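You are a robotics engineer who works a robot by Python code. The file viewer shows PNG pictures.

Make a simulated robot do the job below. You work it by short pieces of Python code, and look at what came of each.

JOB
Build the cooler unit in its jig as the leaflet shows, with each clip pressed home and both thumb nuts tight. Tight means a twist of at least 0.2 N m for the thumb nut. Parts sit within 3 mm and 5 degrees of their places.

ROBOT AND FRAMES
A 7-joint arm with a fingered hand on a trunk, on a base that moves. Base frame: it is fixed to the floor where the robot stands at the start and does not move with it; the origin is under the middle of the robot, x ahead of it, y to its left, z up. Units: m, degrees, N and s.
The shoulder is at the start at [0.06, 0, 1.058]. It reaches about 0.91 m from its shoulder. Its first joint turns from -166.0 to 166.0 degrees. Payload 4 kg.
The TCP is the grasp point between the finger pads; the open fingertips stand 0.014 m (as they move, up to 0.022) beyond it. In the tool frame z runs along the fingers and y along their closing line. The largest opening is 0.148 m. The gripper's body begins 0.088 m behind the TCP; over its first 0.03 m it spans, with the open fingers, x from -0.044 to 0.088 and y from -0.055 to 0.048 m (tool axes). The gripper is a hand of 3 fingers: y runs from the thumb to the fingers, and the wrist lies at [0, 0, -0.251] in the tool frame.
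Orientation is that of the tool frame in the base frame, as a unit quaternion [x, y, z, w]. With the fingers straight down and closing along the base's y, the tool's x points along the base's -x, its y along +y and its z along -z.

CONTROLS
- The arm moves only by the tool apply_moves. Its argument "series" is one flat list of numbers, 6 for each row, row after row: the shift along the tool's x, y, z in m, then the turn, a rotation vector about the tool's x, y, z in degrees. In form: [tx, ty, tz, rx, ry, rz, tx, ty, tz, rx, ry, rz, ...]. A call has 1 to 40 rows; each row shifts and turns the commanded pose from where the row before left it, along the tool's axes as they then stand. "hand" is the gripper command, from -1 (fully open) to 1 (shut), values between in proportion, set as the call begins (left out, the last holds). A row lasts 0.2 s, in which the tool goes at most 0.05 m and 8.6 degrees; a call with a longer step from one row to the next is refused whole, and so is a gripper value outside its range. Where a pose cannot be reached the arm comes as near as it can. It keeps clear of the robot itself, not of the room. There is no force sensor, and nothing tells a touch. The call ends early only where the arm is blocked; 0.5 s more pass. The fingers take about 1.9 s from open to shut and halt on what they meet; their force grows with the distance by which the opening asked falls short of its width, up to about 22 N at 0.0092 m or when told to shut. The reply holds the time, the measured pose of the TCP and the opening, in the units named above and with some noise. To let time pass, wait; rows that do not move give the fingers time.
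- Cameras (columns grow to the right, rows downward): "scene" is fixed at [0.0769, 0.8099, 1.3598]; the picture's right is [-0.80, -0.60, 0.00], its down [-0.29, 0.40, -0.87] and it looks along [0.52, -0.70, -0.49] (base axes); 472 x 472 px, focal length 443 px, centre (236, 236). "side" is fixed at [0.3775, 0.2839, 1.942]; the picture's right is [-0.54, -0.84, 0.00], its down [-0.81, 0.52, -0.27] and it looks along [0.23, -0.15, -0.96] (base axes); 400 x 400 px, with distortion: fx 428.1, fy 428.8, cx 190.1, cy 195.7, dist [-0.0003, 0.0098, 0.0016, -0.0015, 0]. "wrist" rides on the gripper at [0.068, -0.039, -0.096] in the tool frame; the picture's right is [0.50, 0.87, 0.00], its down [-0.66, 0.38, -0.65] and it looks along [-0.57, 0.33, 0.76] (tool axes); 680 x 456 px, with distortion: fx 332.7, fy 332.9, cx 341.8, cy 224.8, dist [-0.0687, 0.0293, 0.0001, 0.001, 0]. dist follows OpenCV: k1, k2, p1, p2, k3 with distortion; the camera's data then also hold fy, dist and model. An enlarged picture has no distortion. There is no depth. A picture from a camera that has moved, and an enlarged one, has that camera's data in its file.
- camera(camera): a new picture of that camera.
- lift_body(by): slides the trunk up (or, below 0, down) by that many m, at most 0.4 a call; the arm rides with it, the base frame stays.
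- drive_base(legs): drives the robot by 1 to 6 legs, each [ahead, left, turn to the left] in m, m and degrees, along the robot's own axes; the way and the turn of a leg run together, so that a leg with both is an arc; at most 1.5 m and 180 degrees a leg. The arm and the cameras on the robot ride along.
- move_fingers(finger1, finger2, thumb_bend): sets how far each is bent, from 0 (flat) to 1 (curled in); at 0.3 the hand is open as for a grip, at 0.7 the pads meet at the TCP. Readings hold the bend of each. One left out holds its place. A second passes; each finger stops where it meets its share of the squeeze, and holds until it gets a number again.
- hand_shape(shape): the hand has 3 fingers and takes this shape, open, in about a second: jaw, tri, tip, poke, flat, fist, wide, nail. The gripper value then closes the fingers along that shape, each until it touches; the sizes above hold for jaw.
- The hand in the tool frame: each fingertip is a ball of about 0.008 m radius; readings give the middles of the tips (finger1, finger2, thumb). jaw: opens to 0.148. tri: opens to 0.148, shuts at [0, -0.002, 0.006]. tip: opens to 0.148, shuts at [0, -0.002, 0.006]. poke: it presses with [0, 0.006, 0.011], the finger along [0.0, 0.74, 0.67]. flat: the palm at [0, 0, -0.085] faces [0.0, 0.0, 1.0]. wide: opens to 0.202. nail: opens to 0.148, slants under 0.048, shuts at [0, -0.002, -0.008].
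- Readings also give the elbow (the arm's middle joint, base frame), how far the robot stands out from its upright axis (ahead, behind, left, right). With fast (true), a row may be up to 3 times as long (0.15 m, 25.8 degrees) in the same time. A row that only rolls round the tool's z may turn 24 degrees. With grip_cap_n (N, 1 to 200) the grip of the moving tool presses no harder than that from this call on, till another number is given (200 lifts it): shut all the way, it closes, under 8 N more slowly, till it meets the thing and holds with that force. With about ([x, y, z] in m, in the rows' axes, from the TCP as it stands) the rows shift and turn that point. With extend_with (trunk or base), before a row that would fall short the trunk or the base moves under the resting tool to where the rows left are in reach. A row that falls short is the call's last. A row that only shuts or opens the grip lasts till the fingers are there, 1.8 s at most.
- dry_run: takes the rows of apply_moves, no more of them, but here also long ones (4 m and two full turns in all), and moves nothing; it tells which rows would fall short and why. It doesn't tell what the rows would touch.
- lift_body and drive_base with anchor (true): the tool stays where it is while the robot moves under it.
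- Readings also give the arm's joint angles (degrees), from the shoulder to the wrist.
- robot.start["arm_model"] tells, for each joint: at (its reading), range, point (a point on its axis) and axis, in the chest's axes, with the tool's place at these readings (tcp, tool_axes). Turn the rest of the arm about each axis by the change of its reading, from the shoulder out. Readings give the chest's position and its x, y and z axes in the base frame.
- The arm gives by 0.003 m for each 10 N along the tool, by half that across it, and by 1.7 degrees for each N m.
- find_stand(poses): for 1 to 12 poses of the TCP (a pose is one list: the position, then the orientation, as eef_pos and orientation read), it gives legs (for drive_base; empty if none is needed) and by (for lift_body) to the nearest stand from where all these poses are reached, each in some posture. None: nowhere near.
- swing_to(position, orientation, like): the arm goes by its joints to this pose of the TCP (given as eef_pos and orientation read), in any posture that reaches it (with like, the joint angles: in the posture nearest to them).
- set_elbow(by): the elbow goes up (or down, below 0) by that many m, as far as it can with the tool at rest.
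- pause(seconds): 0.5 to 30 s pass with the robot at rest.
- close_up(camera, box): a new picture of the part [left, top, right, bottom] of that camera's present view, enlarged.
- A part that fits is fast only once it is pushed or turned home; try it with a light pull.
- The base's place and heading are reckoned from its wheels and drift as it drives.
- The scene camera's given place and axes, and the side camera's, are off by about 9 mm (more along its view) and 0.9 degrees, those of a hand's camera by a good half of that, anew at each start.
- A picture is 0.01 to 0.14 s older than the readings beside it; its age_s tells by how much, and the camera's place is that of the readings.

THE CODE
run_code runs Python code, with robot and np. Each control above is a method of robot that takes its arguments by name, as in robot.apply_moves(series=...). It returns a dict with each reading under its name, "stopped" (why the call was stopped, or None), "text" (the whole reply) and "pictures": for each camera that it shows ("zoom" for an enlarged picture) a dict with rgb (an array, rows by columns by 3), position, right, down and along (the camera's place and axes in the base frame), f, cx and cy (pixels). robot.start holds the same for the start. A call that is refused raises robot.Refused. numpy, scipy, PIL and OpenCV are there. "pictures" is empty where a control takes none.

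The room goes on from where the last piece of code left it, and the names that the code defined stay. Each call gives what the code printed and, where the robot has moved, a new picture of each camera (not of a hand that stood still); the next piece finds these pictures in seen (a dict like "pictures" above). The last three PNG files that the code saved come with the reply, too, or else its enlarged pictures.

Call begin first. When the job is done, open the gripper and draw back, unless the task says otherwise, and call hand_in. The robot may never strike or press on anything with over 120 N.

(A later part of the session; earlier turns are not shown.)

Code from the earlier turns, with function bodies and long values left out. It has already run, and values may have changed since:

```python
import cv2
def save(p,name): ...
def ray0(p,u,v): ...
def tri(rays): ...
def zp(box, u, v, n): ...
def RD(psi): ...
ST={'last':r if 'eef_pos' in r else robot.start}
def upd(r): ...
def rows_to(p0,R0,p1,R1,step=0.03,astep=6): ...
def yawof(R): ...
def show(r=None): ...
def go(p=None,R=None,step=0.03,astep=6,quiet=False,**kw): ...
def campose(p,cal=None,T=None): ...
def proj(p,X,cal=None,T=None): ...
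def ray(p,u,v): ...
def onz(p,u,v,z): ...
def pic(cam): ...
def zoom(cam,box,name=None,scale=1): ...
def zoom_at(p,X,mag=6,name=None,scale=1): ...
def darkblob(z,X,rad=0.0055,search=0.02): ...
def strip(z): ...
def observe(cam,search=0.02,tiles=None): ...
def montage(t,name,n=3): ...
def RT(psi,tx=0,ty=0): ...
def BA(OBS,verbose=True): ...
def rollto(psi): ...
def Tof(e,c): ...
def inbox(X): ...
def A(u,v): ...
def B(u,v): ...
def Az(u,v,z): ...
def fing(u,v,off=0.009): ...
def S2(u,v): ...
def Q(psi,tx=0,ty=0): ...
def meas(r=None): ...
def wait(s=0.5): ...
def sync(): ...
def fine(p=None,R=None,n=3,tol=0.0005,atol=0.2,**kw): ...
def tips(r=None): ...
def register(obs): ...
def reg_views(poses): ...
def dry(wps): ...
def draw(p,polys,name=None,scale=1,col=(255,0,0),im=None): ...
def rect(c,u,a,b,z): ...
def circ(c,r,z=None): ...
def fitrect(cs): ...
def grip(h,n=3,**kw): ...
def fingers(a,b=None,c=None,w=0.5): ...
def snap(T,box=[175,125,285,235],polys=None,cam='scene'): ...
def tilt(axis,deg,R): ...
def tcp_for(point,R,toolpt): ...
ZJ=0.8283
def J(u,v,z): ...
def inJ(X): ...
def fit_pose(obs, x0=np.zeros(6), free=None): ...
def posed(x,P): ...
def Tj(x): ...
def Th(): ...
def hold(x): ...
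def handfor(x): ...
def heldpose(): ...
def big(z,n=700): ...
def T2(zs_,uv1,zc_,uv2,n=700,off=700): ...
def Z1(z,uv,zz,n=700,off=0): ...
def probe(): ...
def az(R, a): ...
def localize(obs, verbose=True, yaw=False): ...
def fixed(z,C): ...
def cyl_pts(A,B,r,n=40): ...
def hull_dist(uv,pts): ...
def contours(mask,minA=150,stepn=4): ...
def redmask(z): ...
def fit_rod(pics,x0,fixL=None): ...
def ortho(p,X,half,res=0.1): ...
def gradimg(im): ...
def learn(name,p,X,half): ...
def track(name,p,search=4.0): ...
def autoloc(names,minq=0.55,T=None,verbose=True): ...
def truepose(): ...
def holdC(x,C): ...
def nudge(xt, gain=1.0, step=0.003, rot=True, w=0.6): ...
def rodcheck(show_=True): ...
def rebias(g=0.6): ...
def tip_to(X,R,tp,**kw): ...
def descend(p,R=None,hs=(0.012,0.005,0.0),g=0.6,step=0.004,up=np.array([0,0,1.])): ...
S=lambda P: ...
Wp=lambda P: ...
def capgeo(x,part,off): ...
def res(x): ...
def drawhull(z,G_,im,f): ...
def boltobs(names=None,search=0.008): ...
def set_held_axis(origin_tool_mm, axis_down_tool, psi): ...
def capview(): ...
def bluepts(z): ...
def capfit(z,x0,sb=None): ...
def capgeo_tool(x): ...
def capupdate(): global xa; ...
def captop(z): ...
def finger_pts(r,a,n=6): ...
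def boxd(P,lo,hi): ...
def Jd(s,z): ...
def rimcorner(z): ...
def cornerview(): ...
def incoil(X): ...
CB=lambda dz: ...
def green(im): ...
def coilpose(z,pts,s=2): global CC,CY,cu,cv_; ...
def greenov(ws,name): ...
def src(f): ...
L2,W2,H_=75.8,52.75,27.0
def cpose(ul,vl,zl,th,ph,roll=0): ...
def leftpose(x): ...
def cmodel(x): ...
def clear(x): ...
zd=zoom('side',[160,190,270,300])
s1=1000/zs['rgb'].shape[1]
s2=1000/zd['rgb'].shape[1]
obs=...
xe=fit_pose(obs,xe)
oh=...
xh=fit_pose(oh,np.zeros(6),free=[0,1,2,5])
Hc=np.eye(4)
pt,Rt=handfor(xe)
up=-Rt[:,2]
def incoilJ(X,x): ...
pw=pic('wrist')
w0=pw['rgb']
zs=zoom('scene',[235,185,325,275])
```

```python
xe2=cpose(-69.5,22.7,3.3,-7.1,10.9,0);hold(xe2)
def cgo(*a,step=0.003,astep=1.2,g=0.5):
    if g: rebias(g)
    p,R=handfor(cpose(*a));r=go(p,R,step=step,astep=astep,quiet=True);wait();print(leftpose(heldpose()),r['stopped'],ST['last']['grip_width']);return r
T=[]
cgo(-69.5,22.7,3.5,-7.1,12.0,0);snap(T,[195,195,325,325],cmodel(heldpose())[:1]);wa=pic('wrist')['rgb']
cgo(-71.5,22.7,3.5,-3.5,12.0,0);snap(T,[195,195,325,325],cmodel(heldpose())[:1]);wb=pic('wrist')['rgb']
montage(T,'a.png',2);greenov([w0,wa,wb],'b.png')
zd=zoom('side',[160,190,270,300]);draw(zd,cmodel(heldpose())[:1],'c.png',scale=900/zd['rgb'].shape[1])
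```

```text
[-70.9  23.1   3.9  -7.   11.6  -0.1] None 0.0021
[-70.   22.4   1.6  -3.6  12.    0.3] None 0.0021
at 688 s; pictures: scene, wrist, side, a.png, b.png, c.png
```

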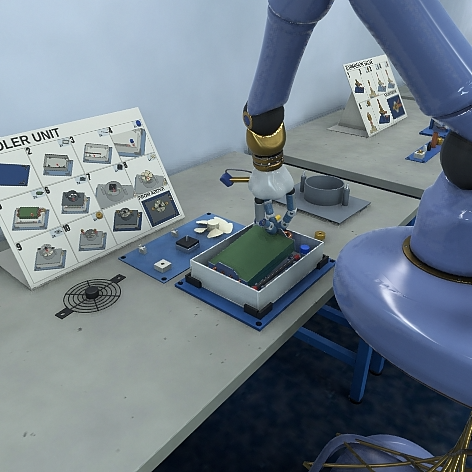

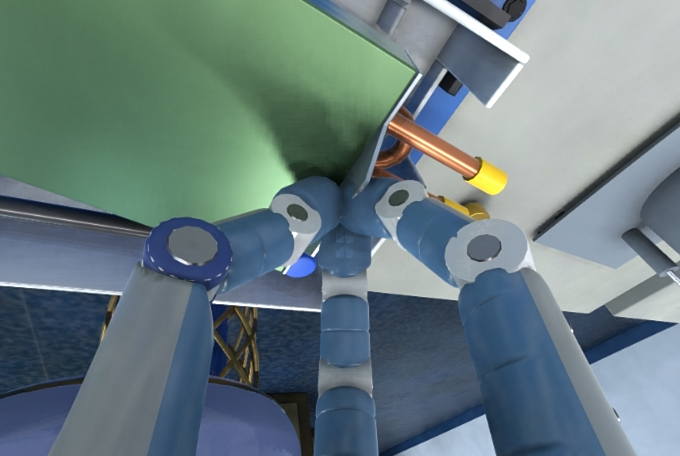

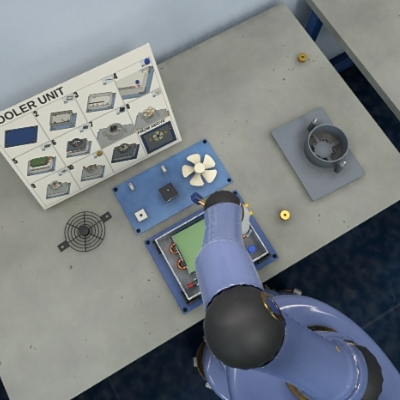

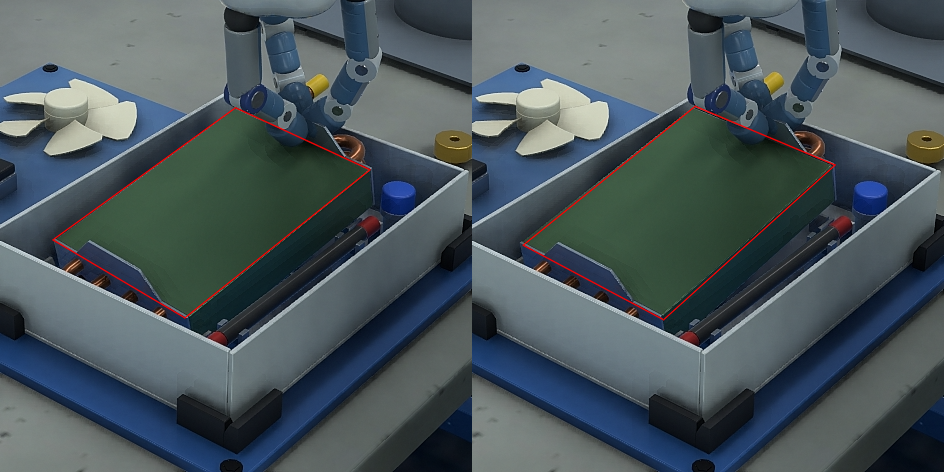

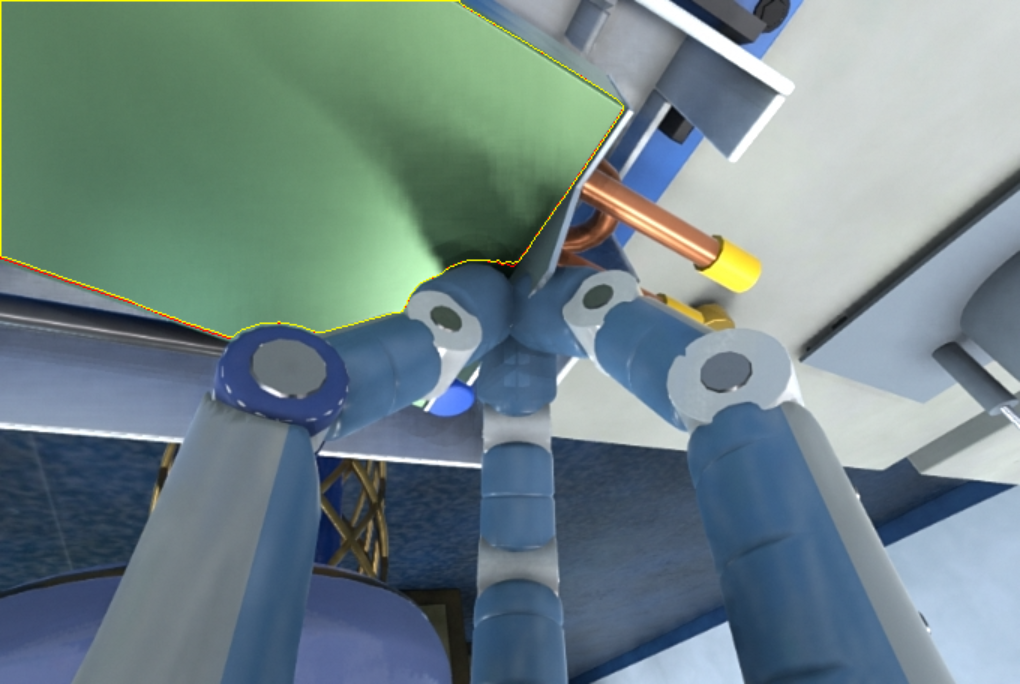

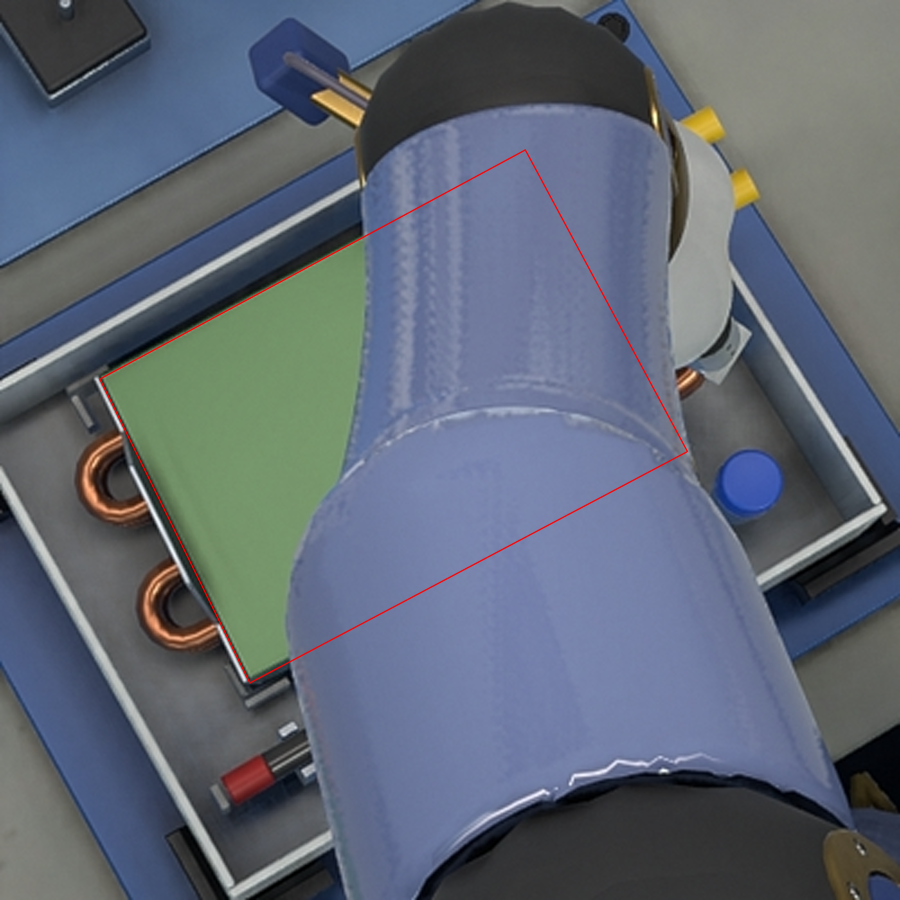

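```python
cgo(-75.3,22.7,3.7,-0.25,12.0,0)
def hmodel(x=None):
    x=xh if x is None else x
    return [posed(x,[(114,23.3,15),(114,23.3,51),(114,-84,51)]),posed(x,[(114,64,15),(114,64,51),(114,84,51)])]
pw=pic('wrist');im=draw(pw,cmodel(heldpose()),scale=1.5);draw(pw,hmodel(),'b.png',scale=1.5,col=(0,255,0),im=im)
print([inJ(P).tolist() for P in posed(heldpose(),[(117,11.2,20),(117,33.4,20)])])
zs=zoom('scene',[195,195,325,325]);draw(zs,cmodel(heldpose())[:1],'a.png',scale=2)
zd=zoom('side',[160,190,270,300]);draw(zd,cmodel(heldpose())[:1]+cmodel(heldpose())[4:],'c.png',scale=900/zd['rgb'].shape[1])
```

```text
[-75.1  24.6   5.3  -0.2  12.1   0.1] None 0.0022
[[109.2, 35.2, 65.4], [109.3, 57.4, 65.4]]
at 689 s; pictures: scene, wrist, side, b.png, a.png, c.png
```

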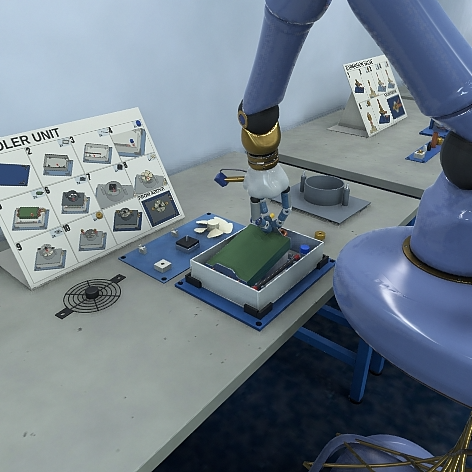

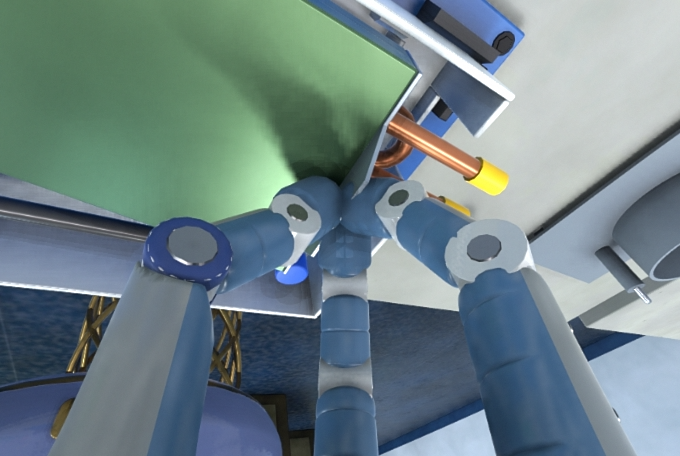

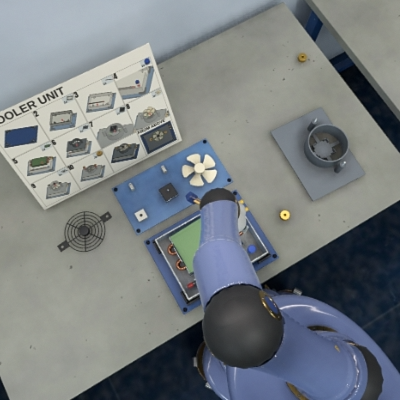

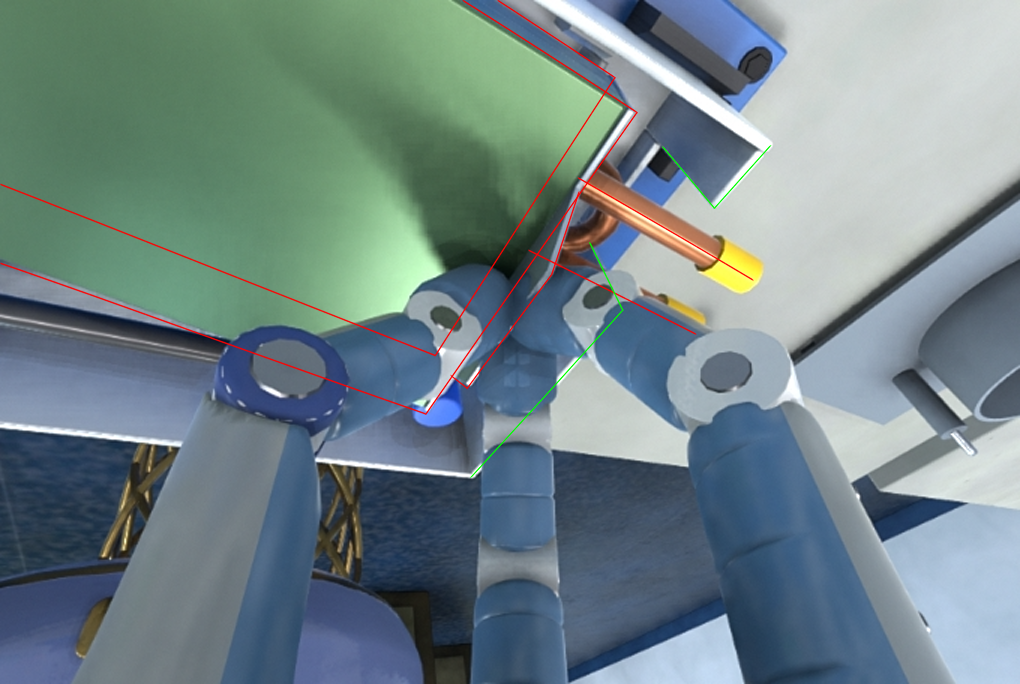

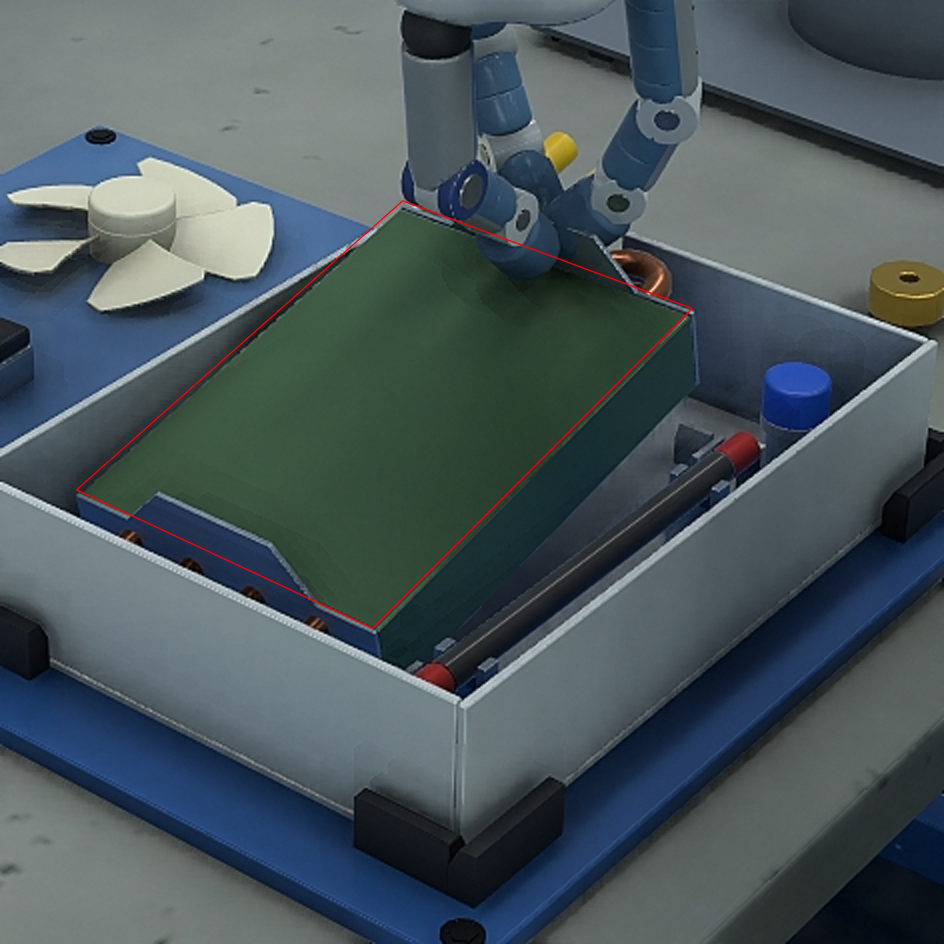

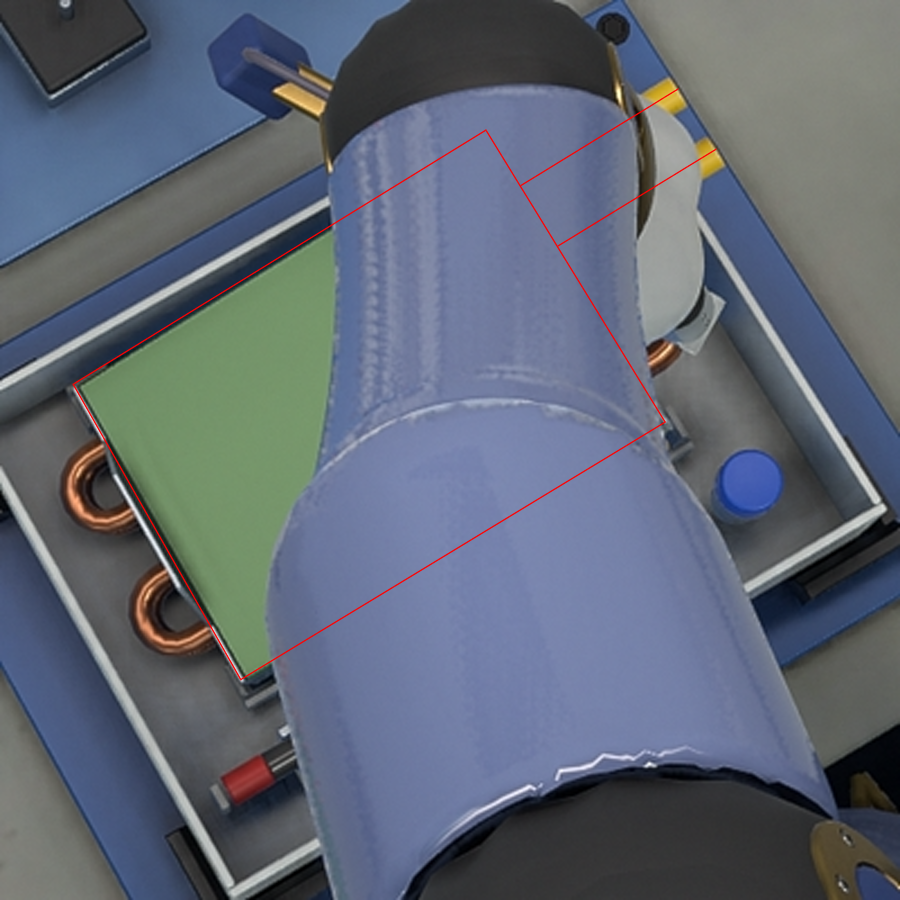

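```python
T=[];ws=[w0]
for ph,ul,zl in ((8,-76.0,3.2),(4.5,-76.5,3.0),(2,-76.7,2.9)):
    r=cgo(ul,22.7,zl,-0.25,ph,0,step=0.003,astep=1.0,g=0.5);snap(T,[195,195,325,325],cmodel(heldpose())[:1]);ws.append(pic('wrist')['rgb'])
    if r['stopped']: break
montage(T,'a.png',3);greenov(ws,'b.png')
zd=zoom('side',[160,190,270,300]);draw(zd,cmodel(heldpose())[:1]+cmodel(heldpose())[4:],'c.png',scale=900/zd['rgb'].shape[1])
```

```text
[-76.4  23.6   2.8  -0.4   7.7   0.1] None 0.0022
[-75.7  21.5   3.5  -0.1   5.   -0.1] None 0.0022
[-75.9  21.5   3.   -0.3   1.9  -0.2] None 0.0024
at 694 s; pictures: scene, wrist, side, a.png, b.png, c.png
```

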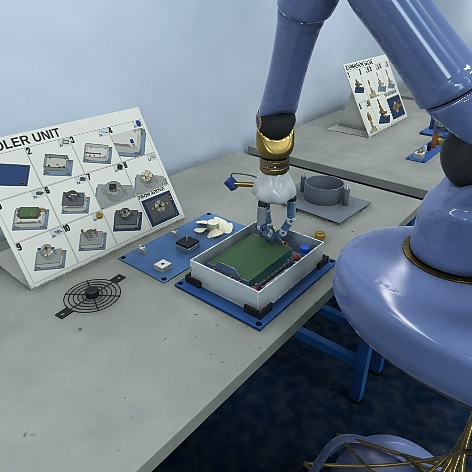

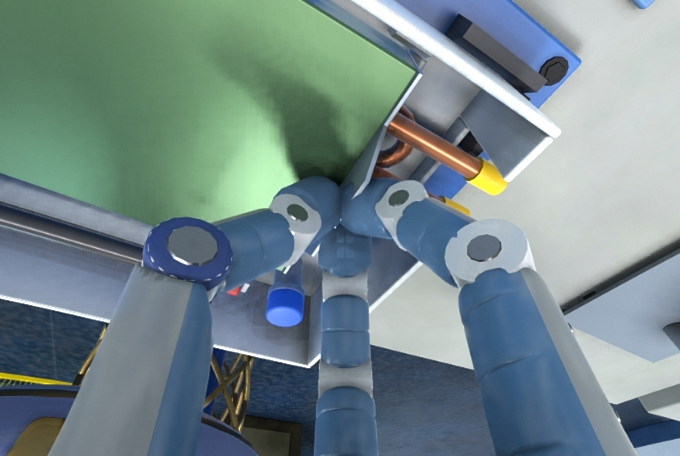

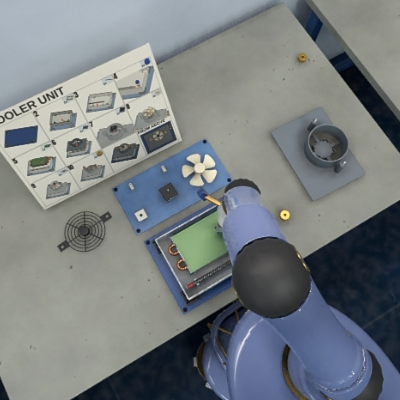

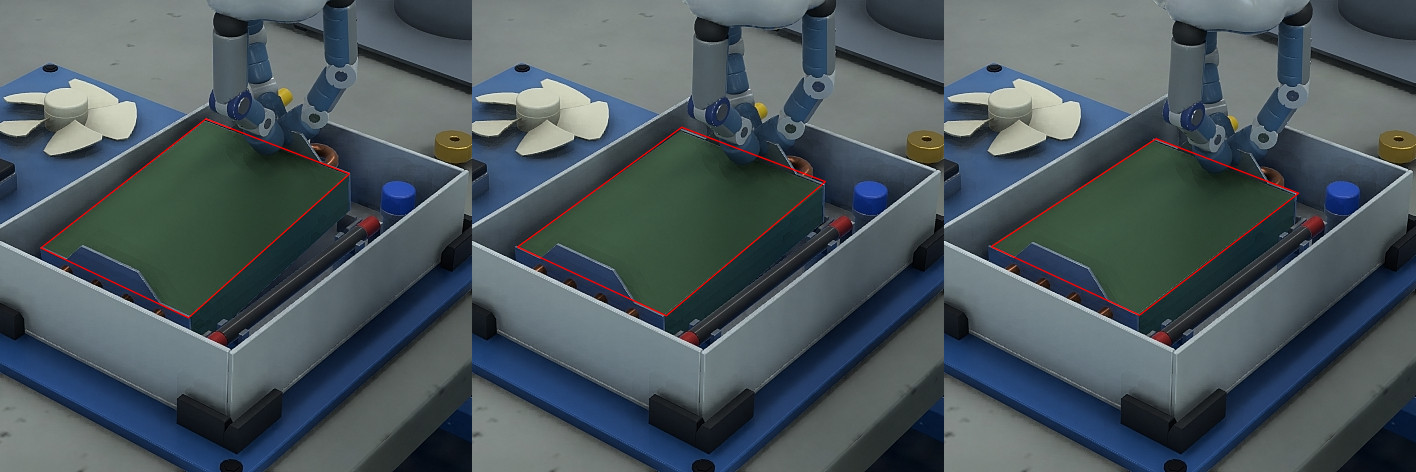

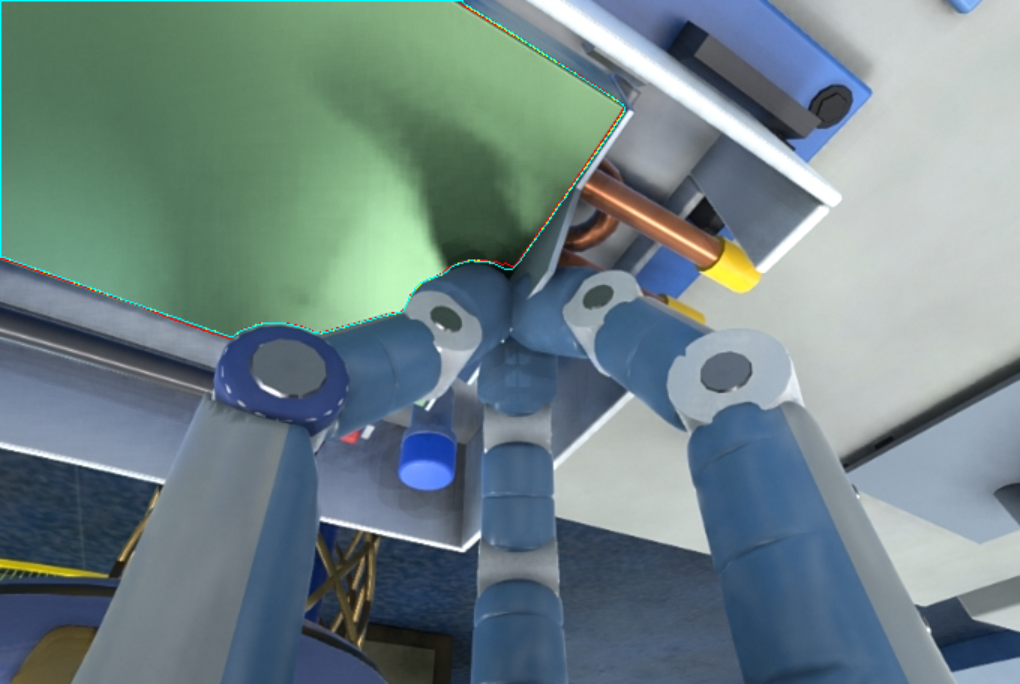

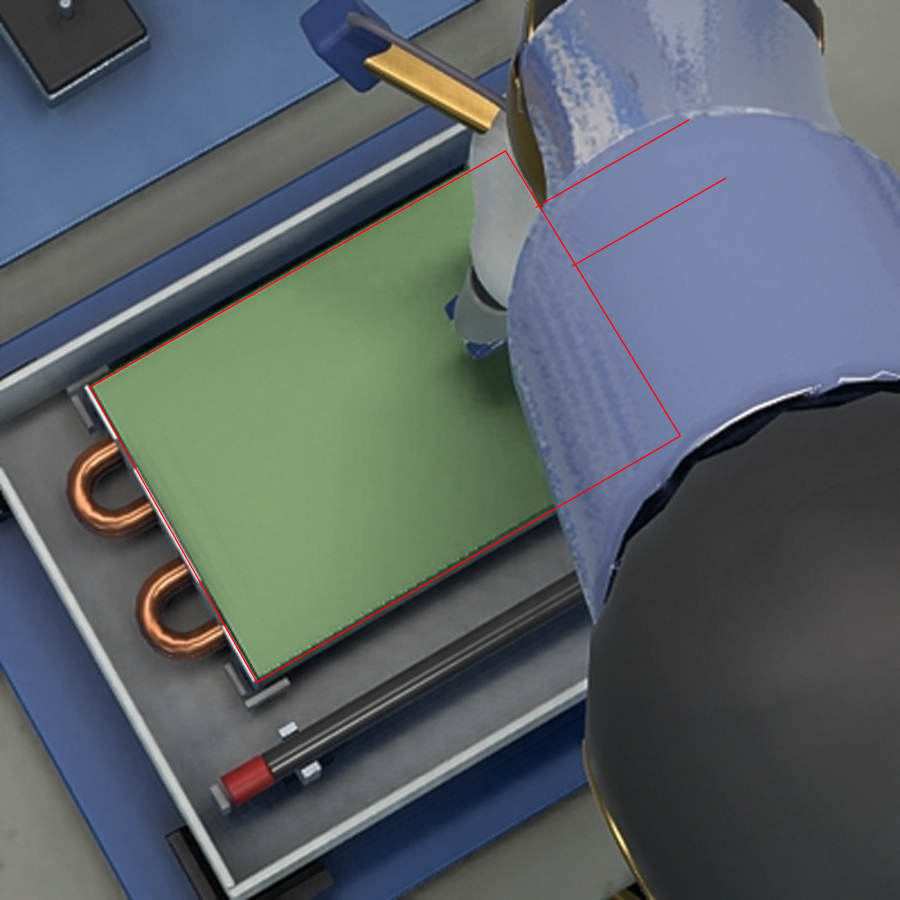

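```python
r=cgo(-76.3,22.5,2.6,-0.25,-0.1,0,step=0.002,astep=0.7,g=0.3);wa=pic('wrist')['rgb']
grip(0.68,3)
go(ST['p']+[0,0,0.02],step=0.004,quiet=True);go(ST['p']+[0,0,0.09],step=0.02,quiet=True)
go([0.50,-0.09,1.02],-184,astep=8,hand=-1);wait()
zd=zoom('side',[160,190,270,300]);zs=zoom('scene',[195,195,325,325])
xe=cpose(-76.5,22.5,2.6,-0.25,0,0)
save(big(zd,1000),'a.png');draw(zs,cmodel(xe)[:1],'b.png',scale=1000/zs['rgb'].shape[1])
```

```text
[-77.   21.6   3.6  -0.2   0.1   0.1] None 0.0025
w 0.0242 tips [[15.6, 9.3, 6.1], [-16.8, 10.3, 5.8], [0.7, -21.3, 6.5]]
t 702.8 pos [ 0.4982 -0.0907  1.0193] yaw 176.3 err mm [-1.8 -0.7 -0.7] deg [0.  0.1 0.3] w 0.1462 q [-11.0, 20.6, -48.0, 117.1, 19.9, 50.5, 46.0]
at 703 s; pictures: scene, wrist, side, a.png, b.png
```

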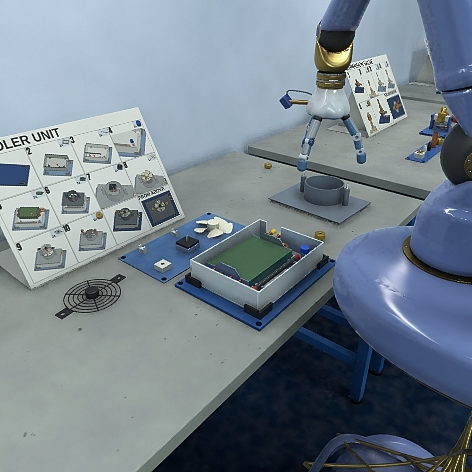

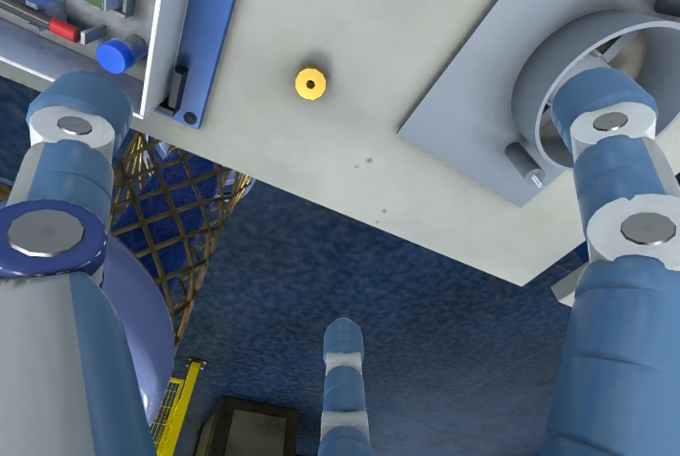

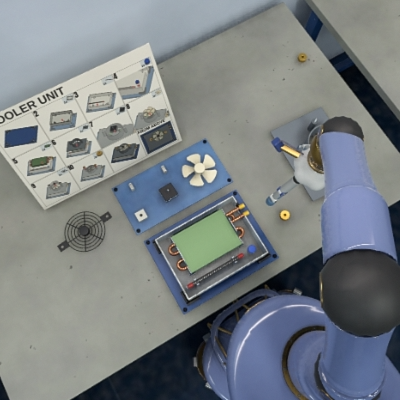

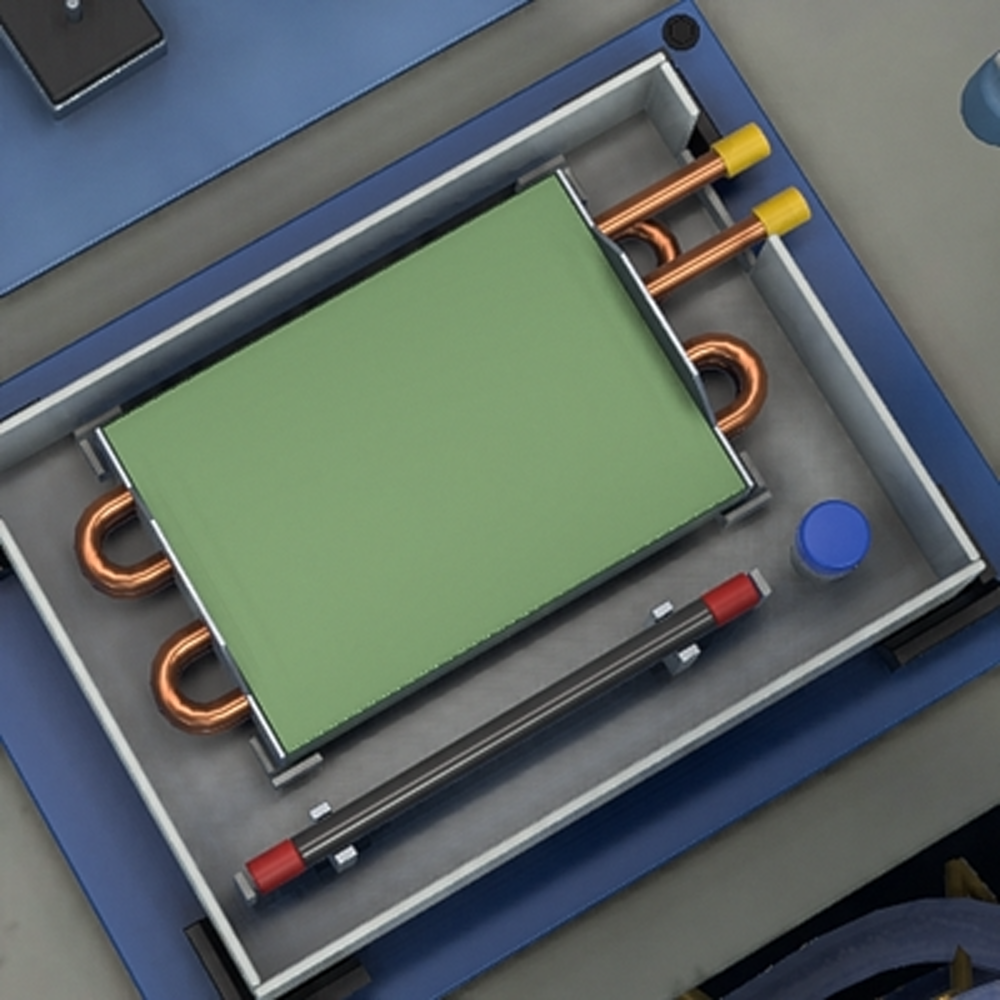

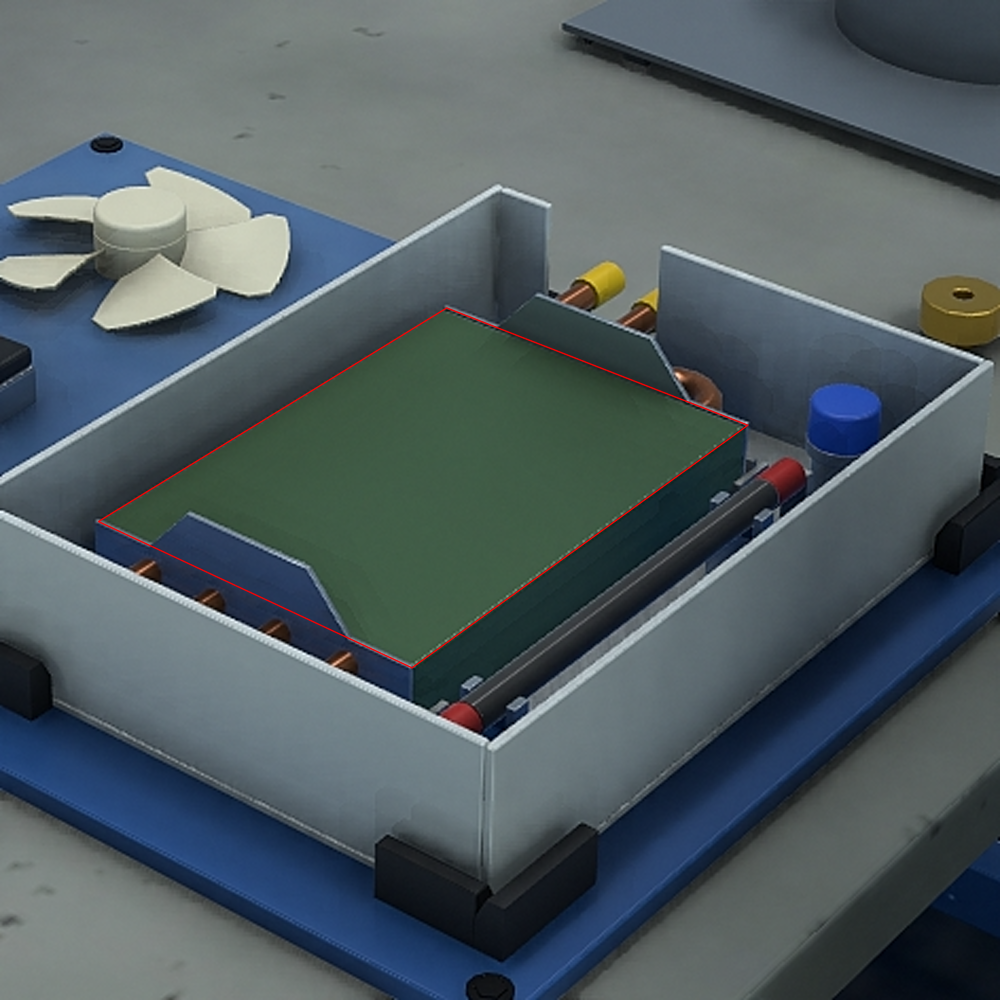

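```python
s1=1000/zs['rgb'].shape[1];s2=1000/zd['rgb'].shape[1]
obs=[(zs,s1,(-L2,W2,H_),(96,522)),(zs,s1,(-L2,-W2,H_),(412,668)),(zs,s1,(L2,-W2,H_),(748,423)),(zs,s1,(L2,W2,H_),(446,306)),
(zd,s2,(L2,W2,H_),(561,169)),(zd,s2,(L2,-W2,H_),(754,487)),(zd,s2,(-L2,W2,H_),(97,429)),(zd,s2,(-L2,-W2,H_),(283,757))]
xe=fit_pose(obs,xe)
Gs=np.array([inJ(onz(zd,u/s2,v/s2,ZJ+0.0145)) for u,v in [(74,432),(562,155),(772,494),(273,785)]]);print(Gs,Gs.mean(0))
T=[]
for b in ([0,190,79,269],[40,165,119,244],[100,140,179,219]):
    T.append(big(zoom('scene',b),660))
montage(T,'a.png',3)
T=[]
for b in ([5,130,72,197],[50,110,117,177],[110,90,177,157]):
    T.append(big(zoom('side',b),660))
montage(T,'b.png',3)
zl=zoom('scene',[262,155,377,270]);save(big(zl,1000),'c.png')
```

```text
pose [-1.1  21.78  3.34 -0.06 -0.34 -0.33] res [ 0.5 -0.  -0.2  0.   0.1 -0.   0.3 -0.1 -0.5  0.3 -0.5 -0.3  0.2 -0.1  0.  -0.1]
[[-82.3  80.5  14.5]
 [ 81.   80.7  14.5]
 [ 81.  -34.6  14.5]
 [-82.9 -34.4  14.5]] [-0.8  23.05 14.5 ]
at 703 s; pictures: a.png, b.png, c.png
```

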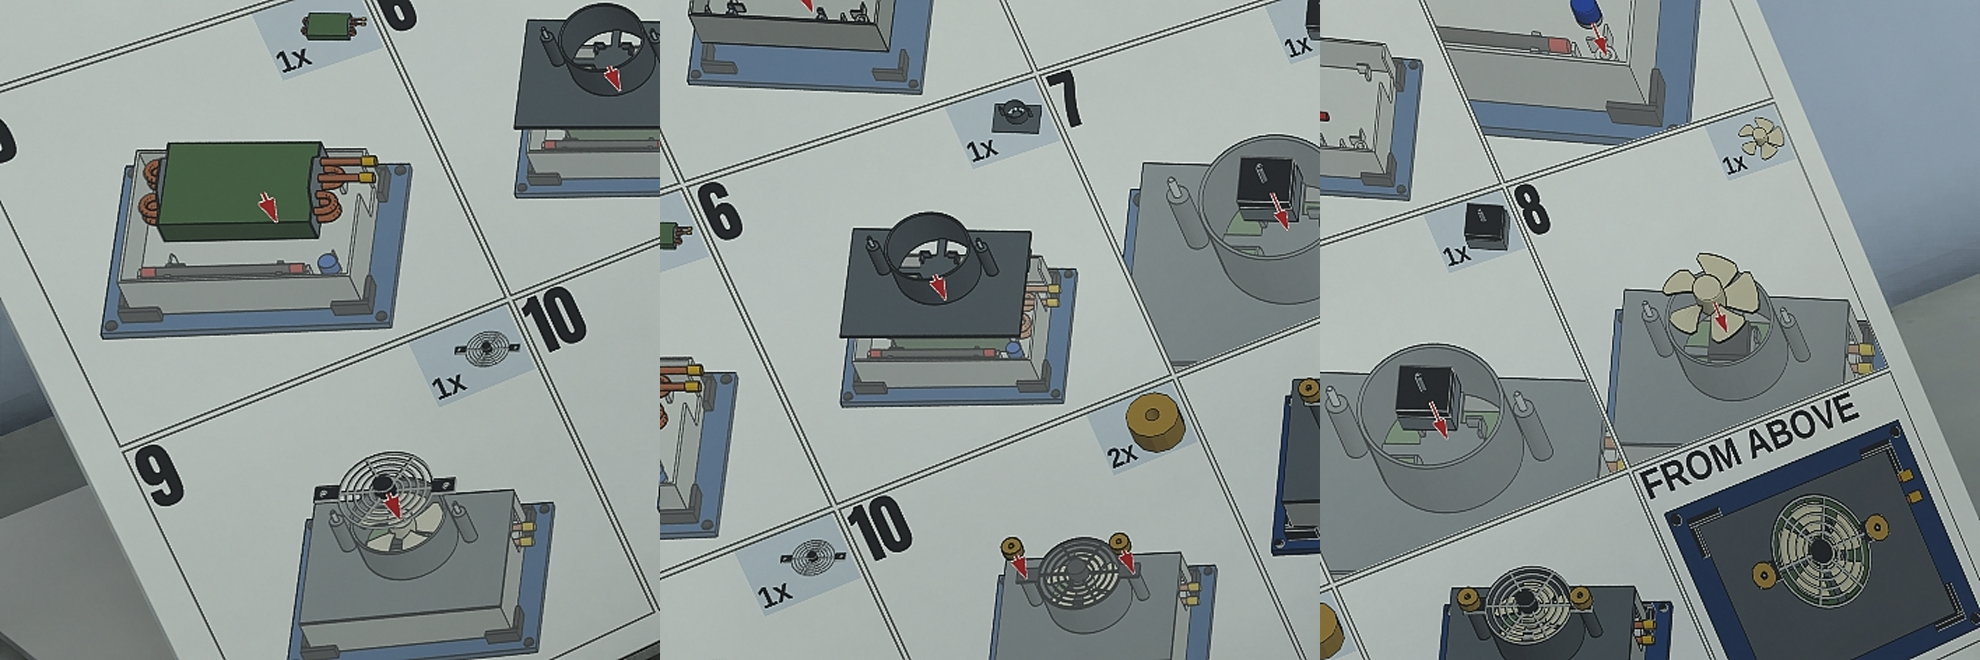

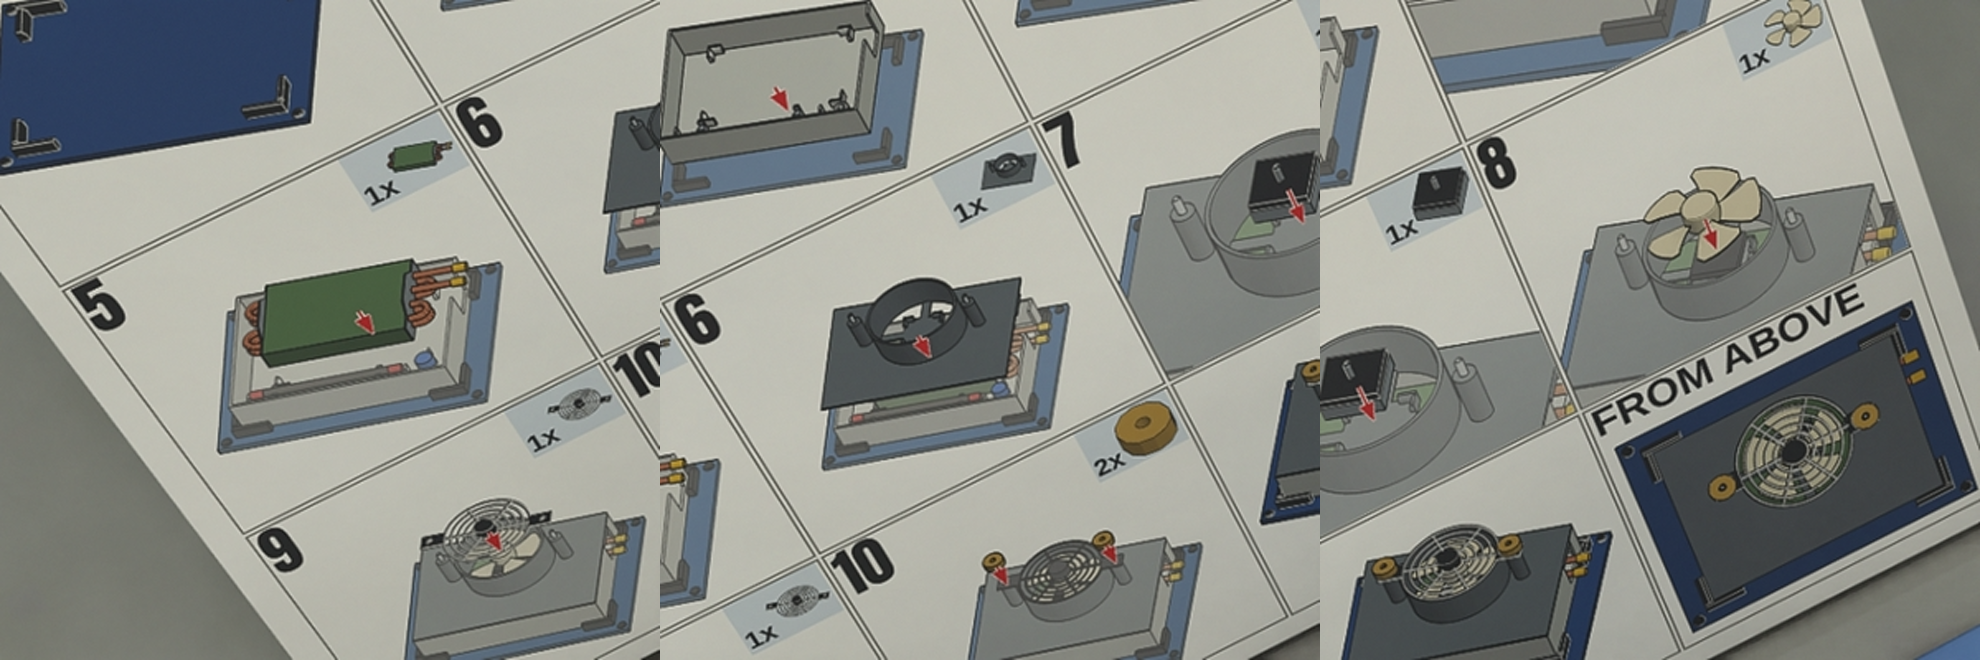

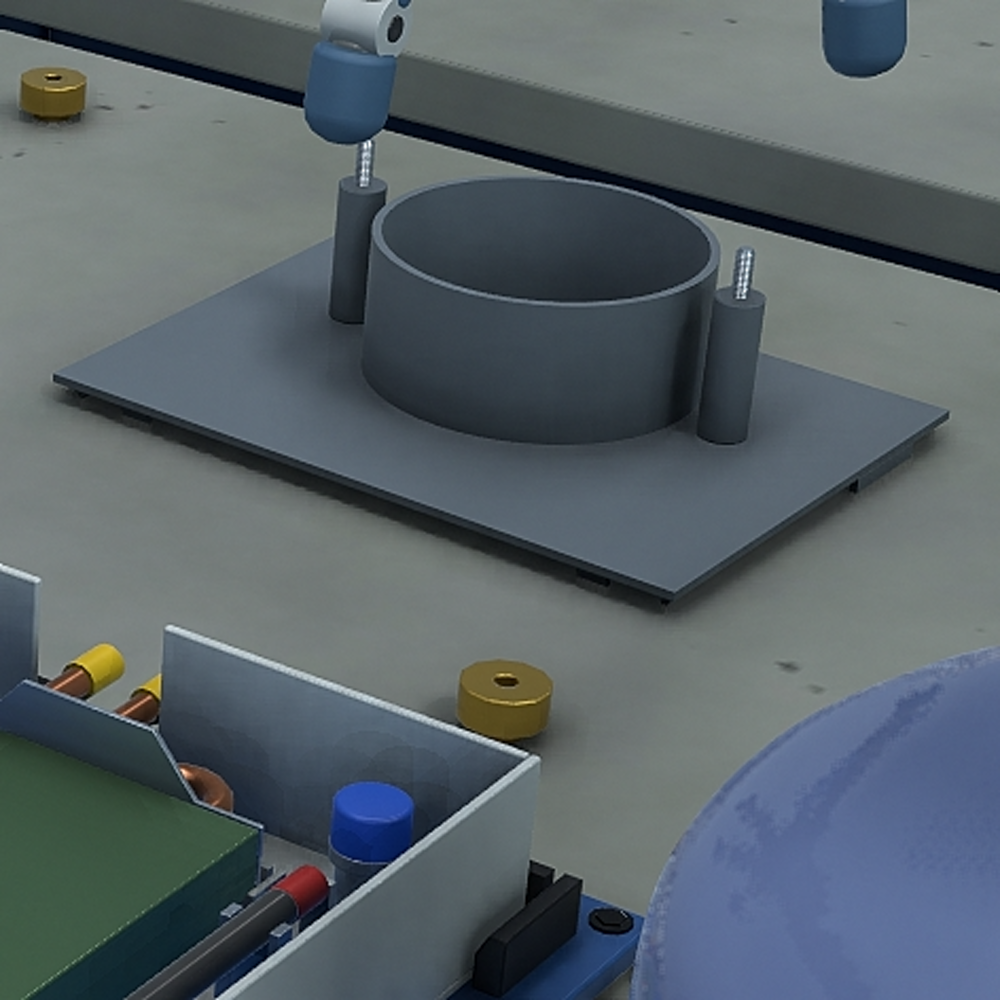

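```python
go([0.50,0.10,1.05],-184,astep=8,quiet=True);wait()
zd=zoom('side',[265,100,370,205]);zs=zoom('scene',[262,145,372,255])
save(big(zd,1000),'a.png');save(big(zs,1000),'b.png')
go([0.53,-0.10,1.06],-184,astep=8,quiet=True);go([0.57,-0.275,1.03],-184.8,astep=8);wait(0.8)
pw=pic('wrist');save(cv2.resize(pw['rgb'],None,fx=2,fy=2,interpolation=cv2.INTER_CUBIC),'c.png')
```

```text
t 709.3 pos [ 0.569  -0.2719  1.0298] yaw 175.5 err mm [-1.   3.1 -0.2] deg [0.1 0.1 0.3] w 0.1478 q [18.6, 46.1, -42.4, 74.6, 30.9, 71.0, 32.9]
at 710 s; pictures: scene, wrist, side, a.png, b.png, c.png
```

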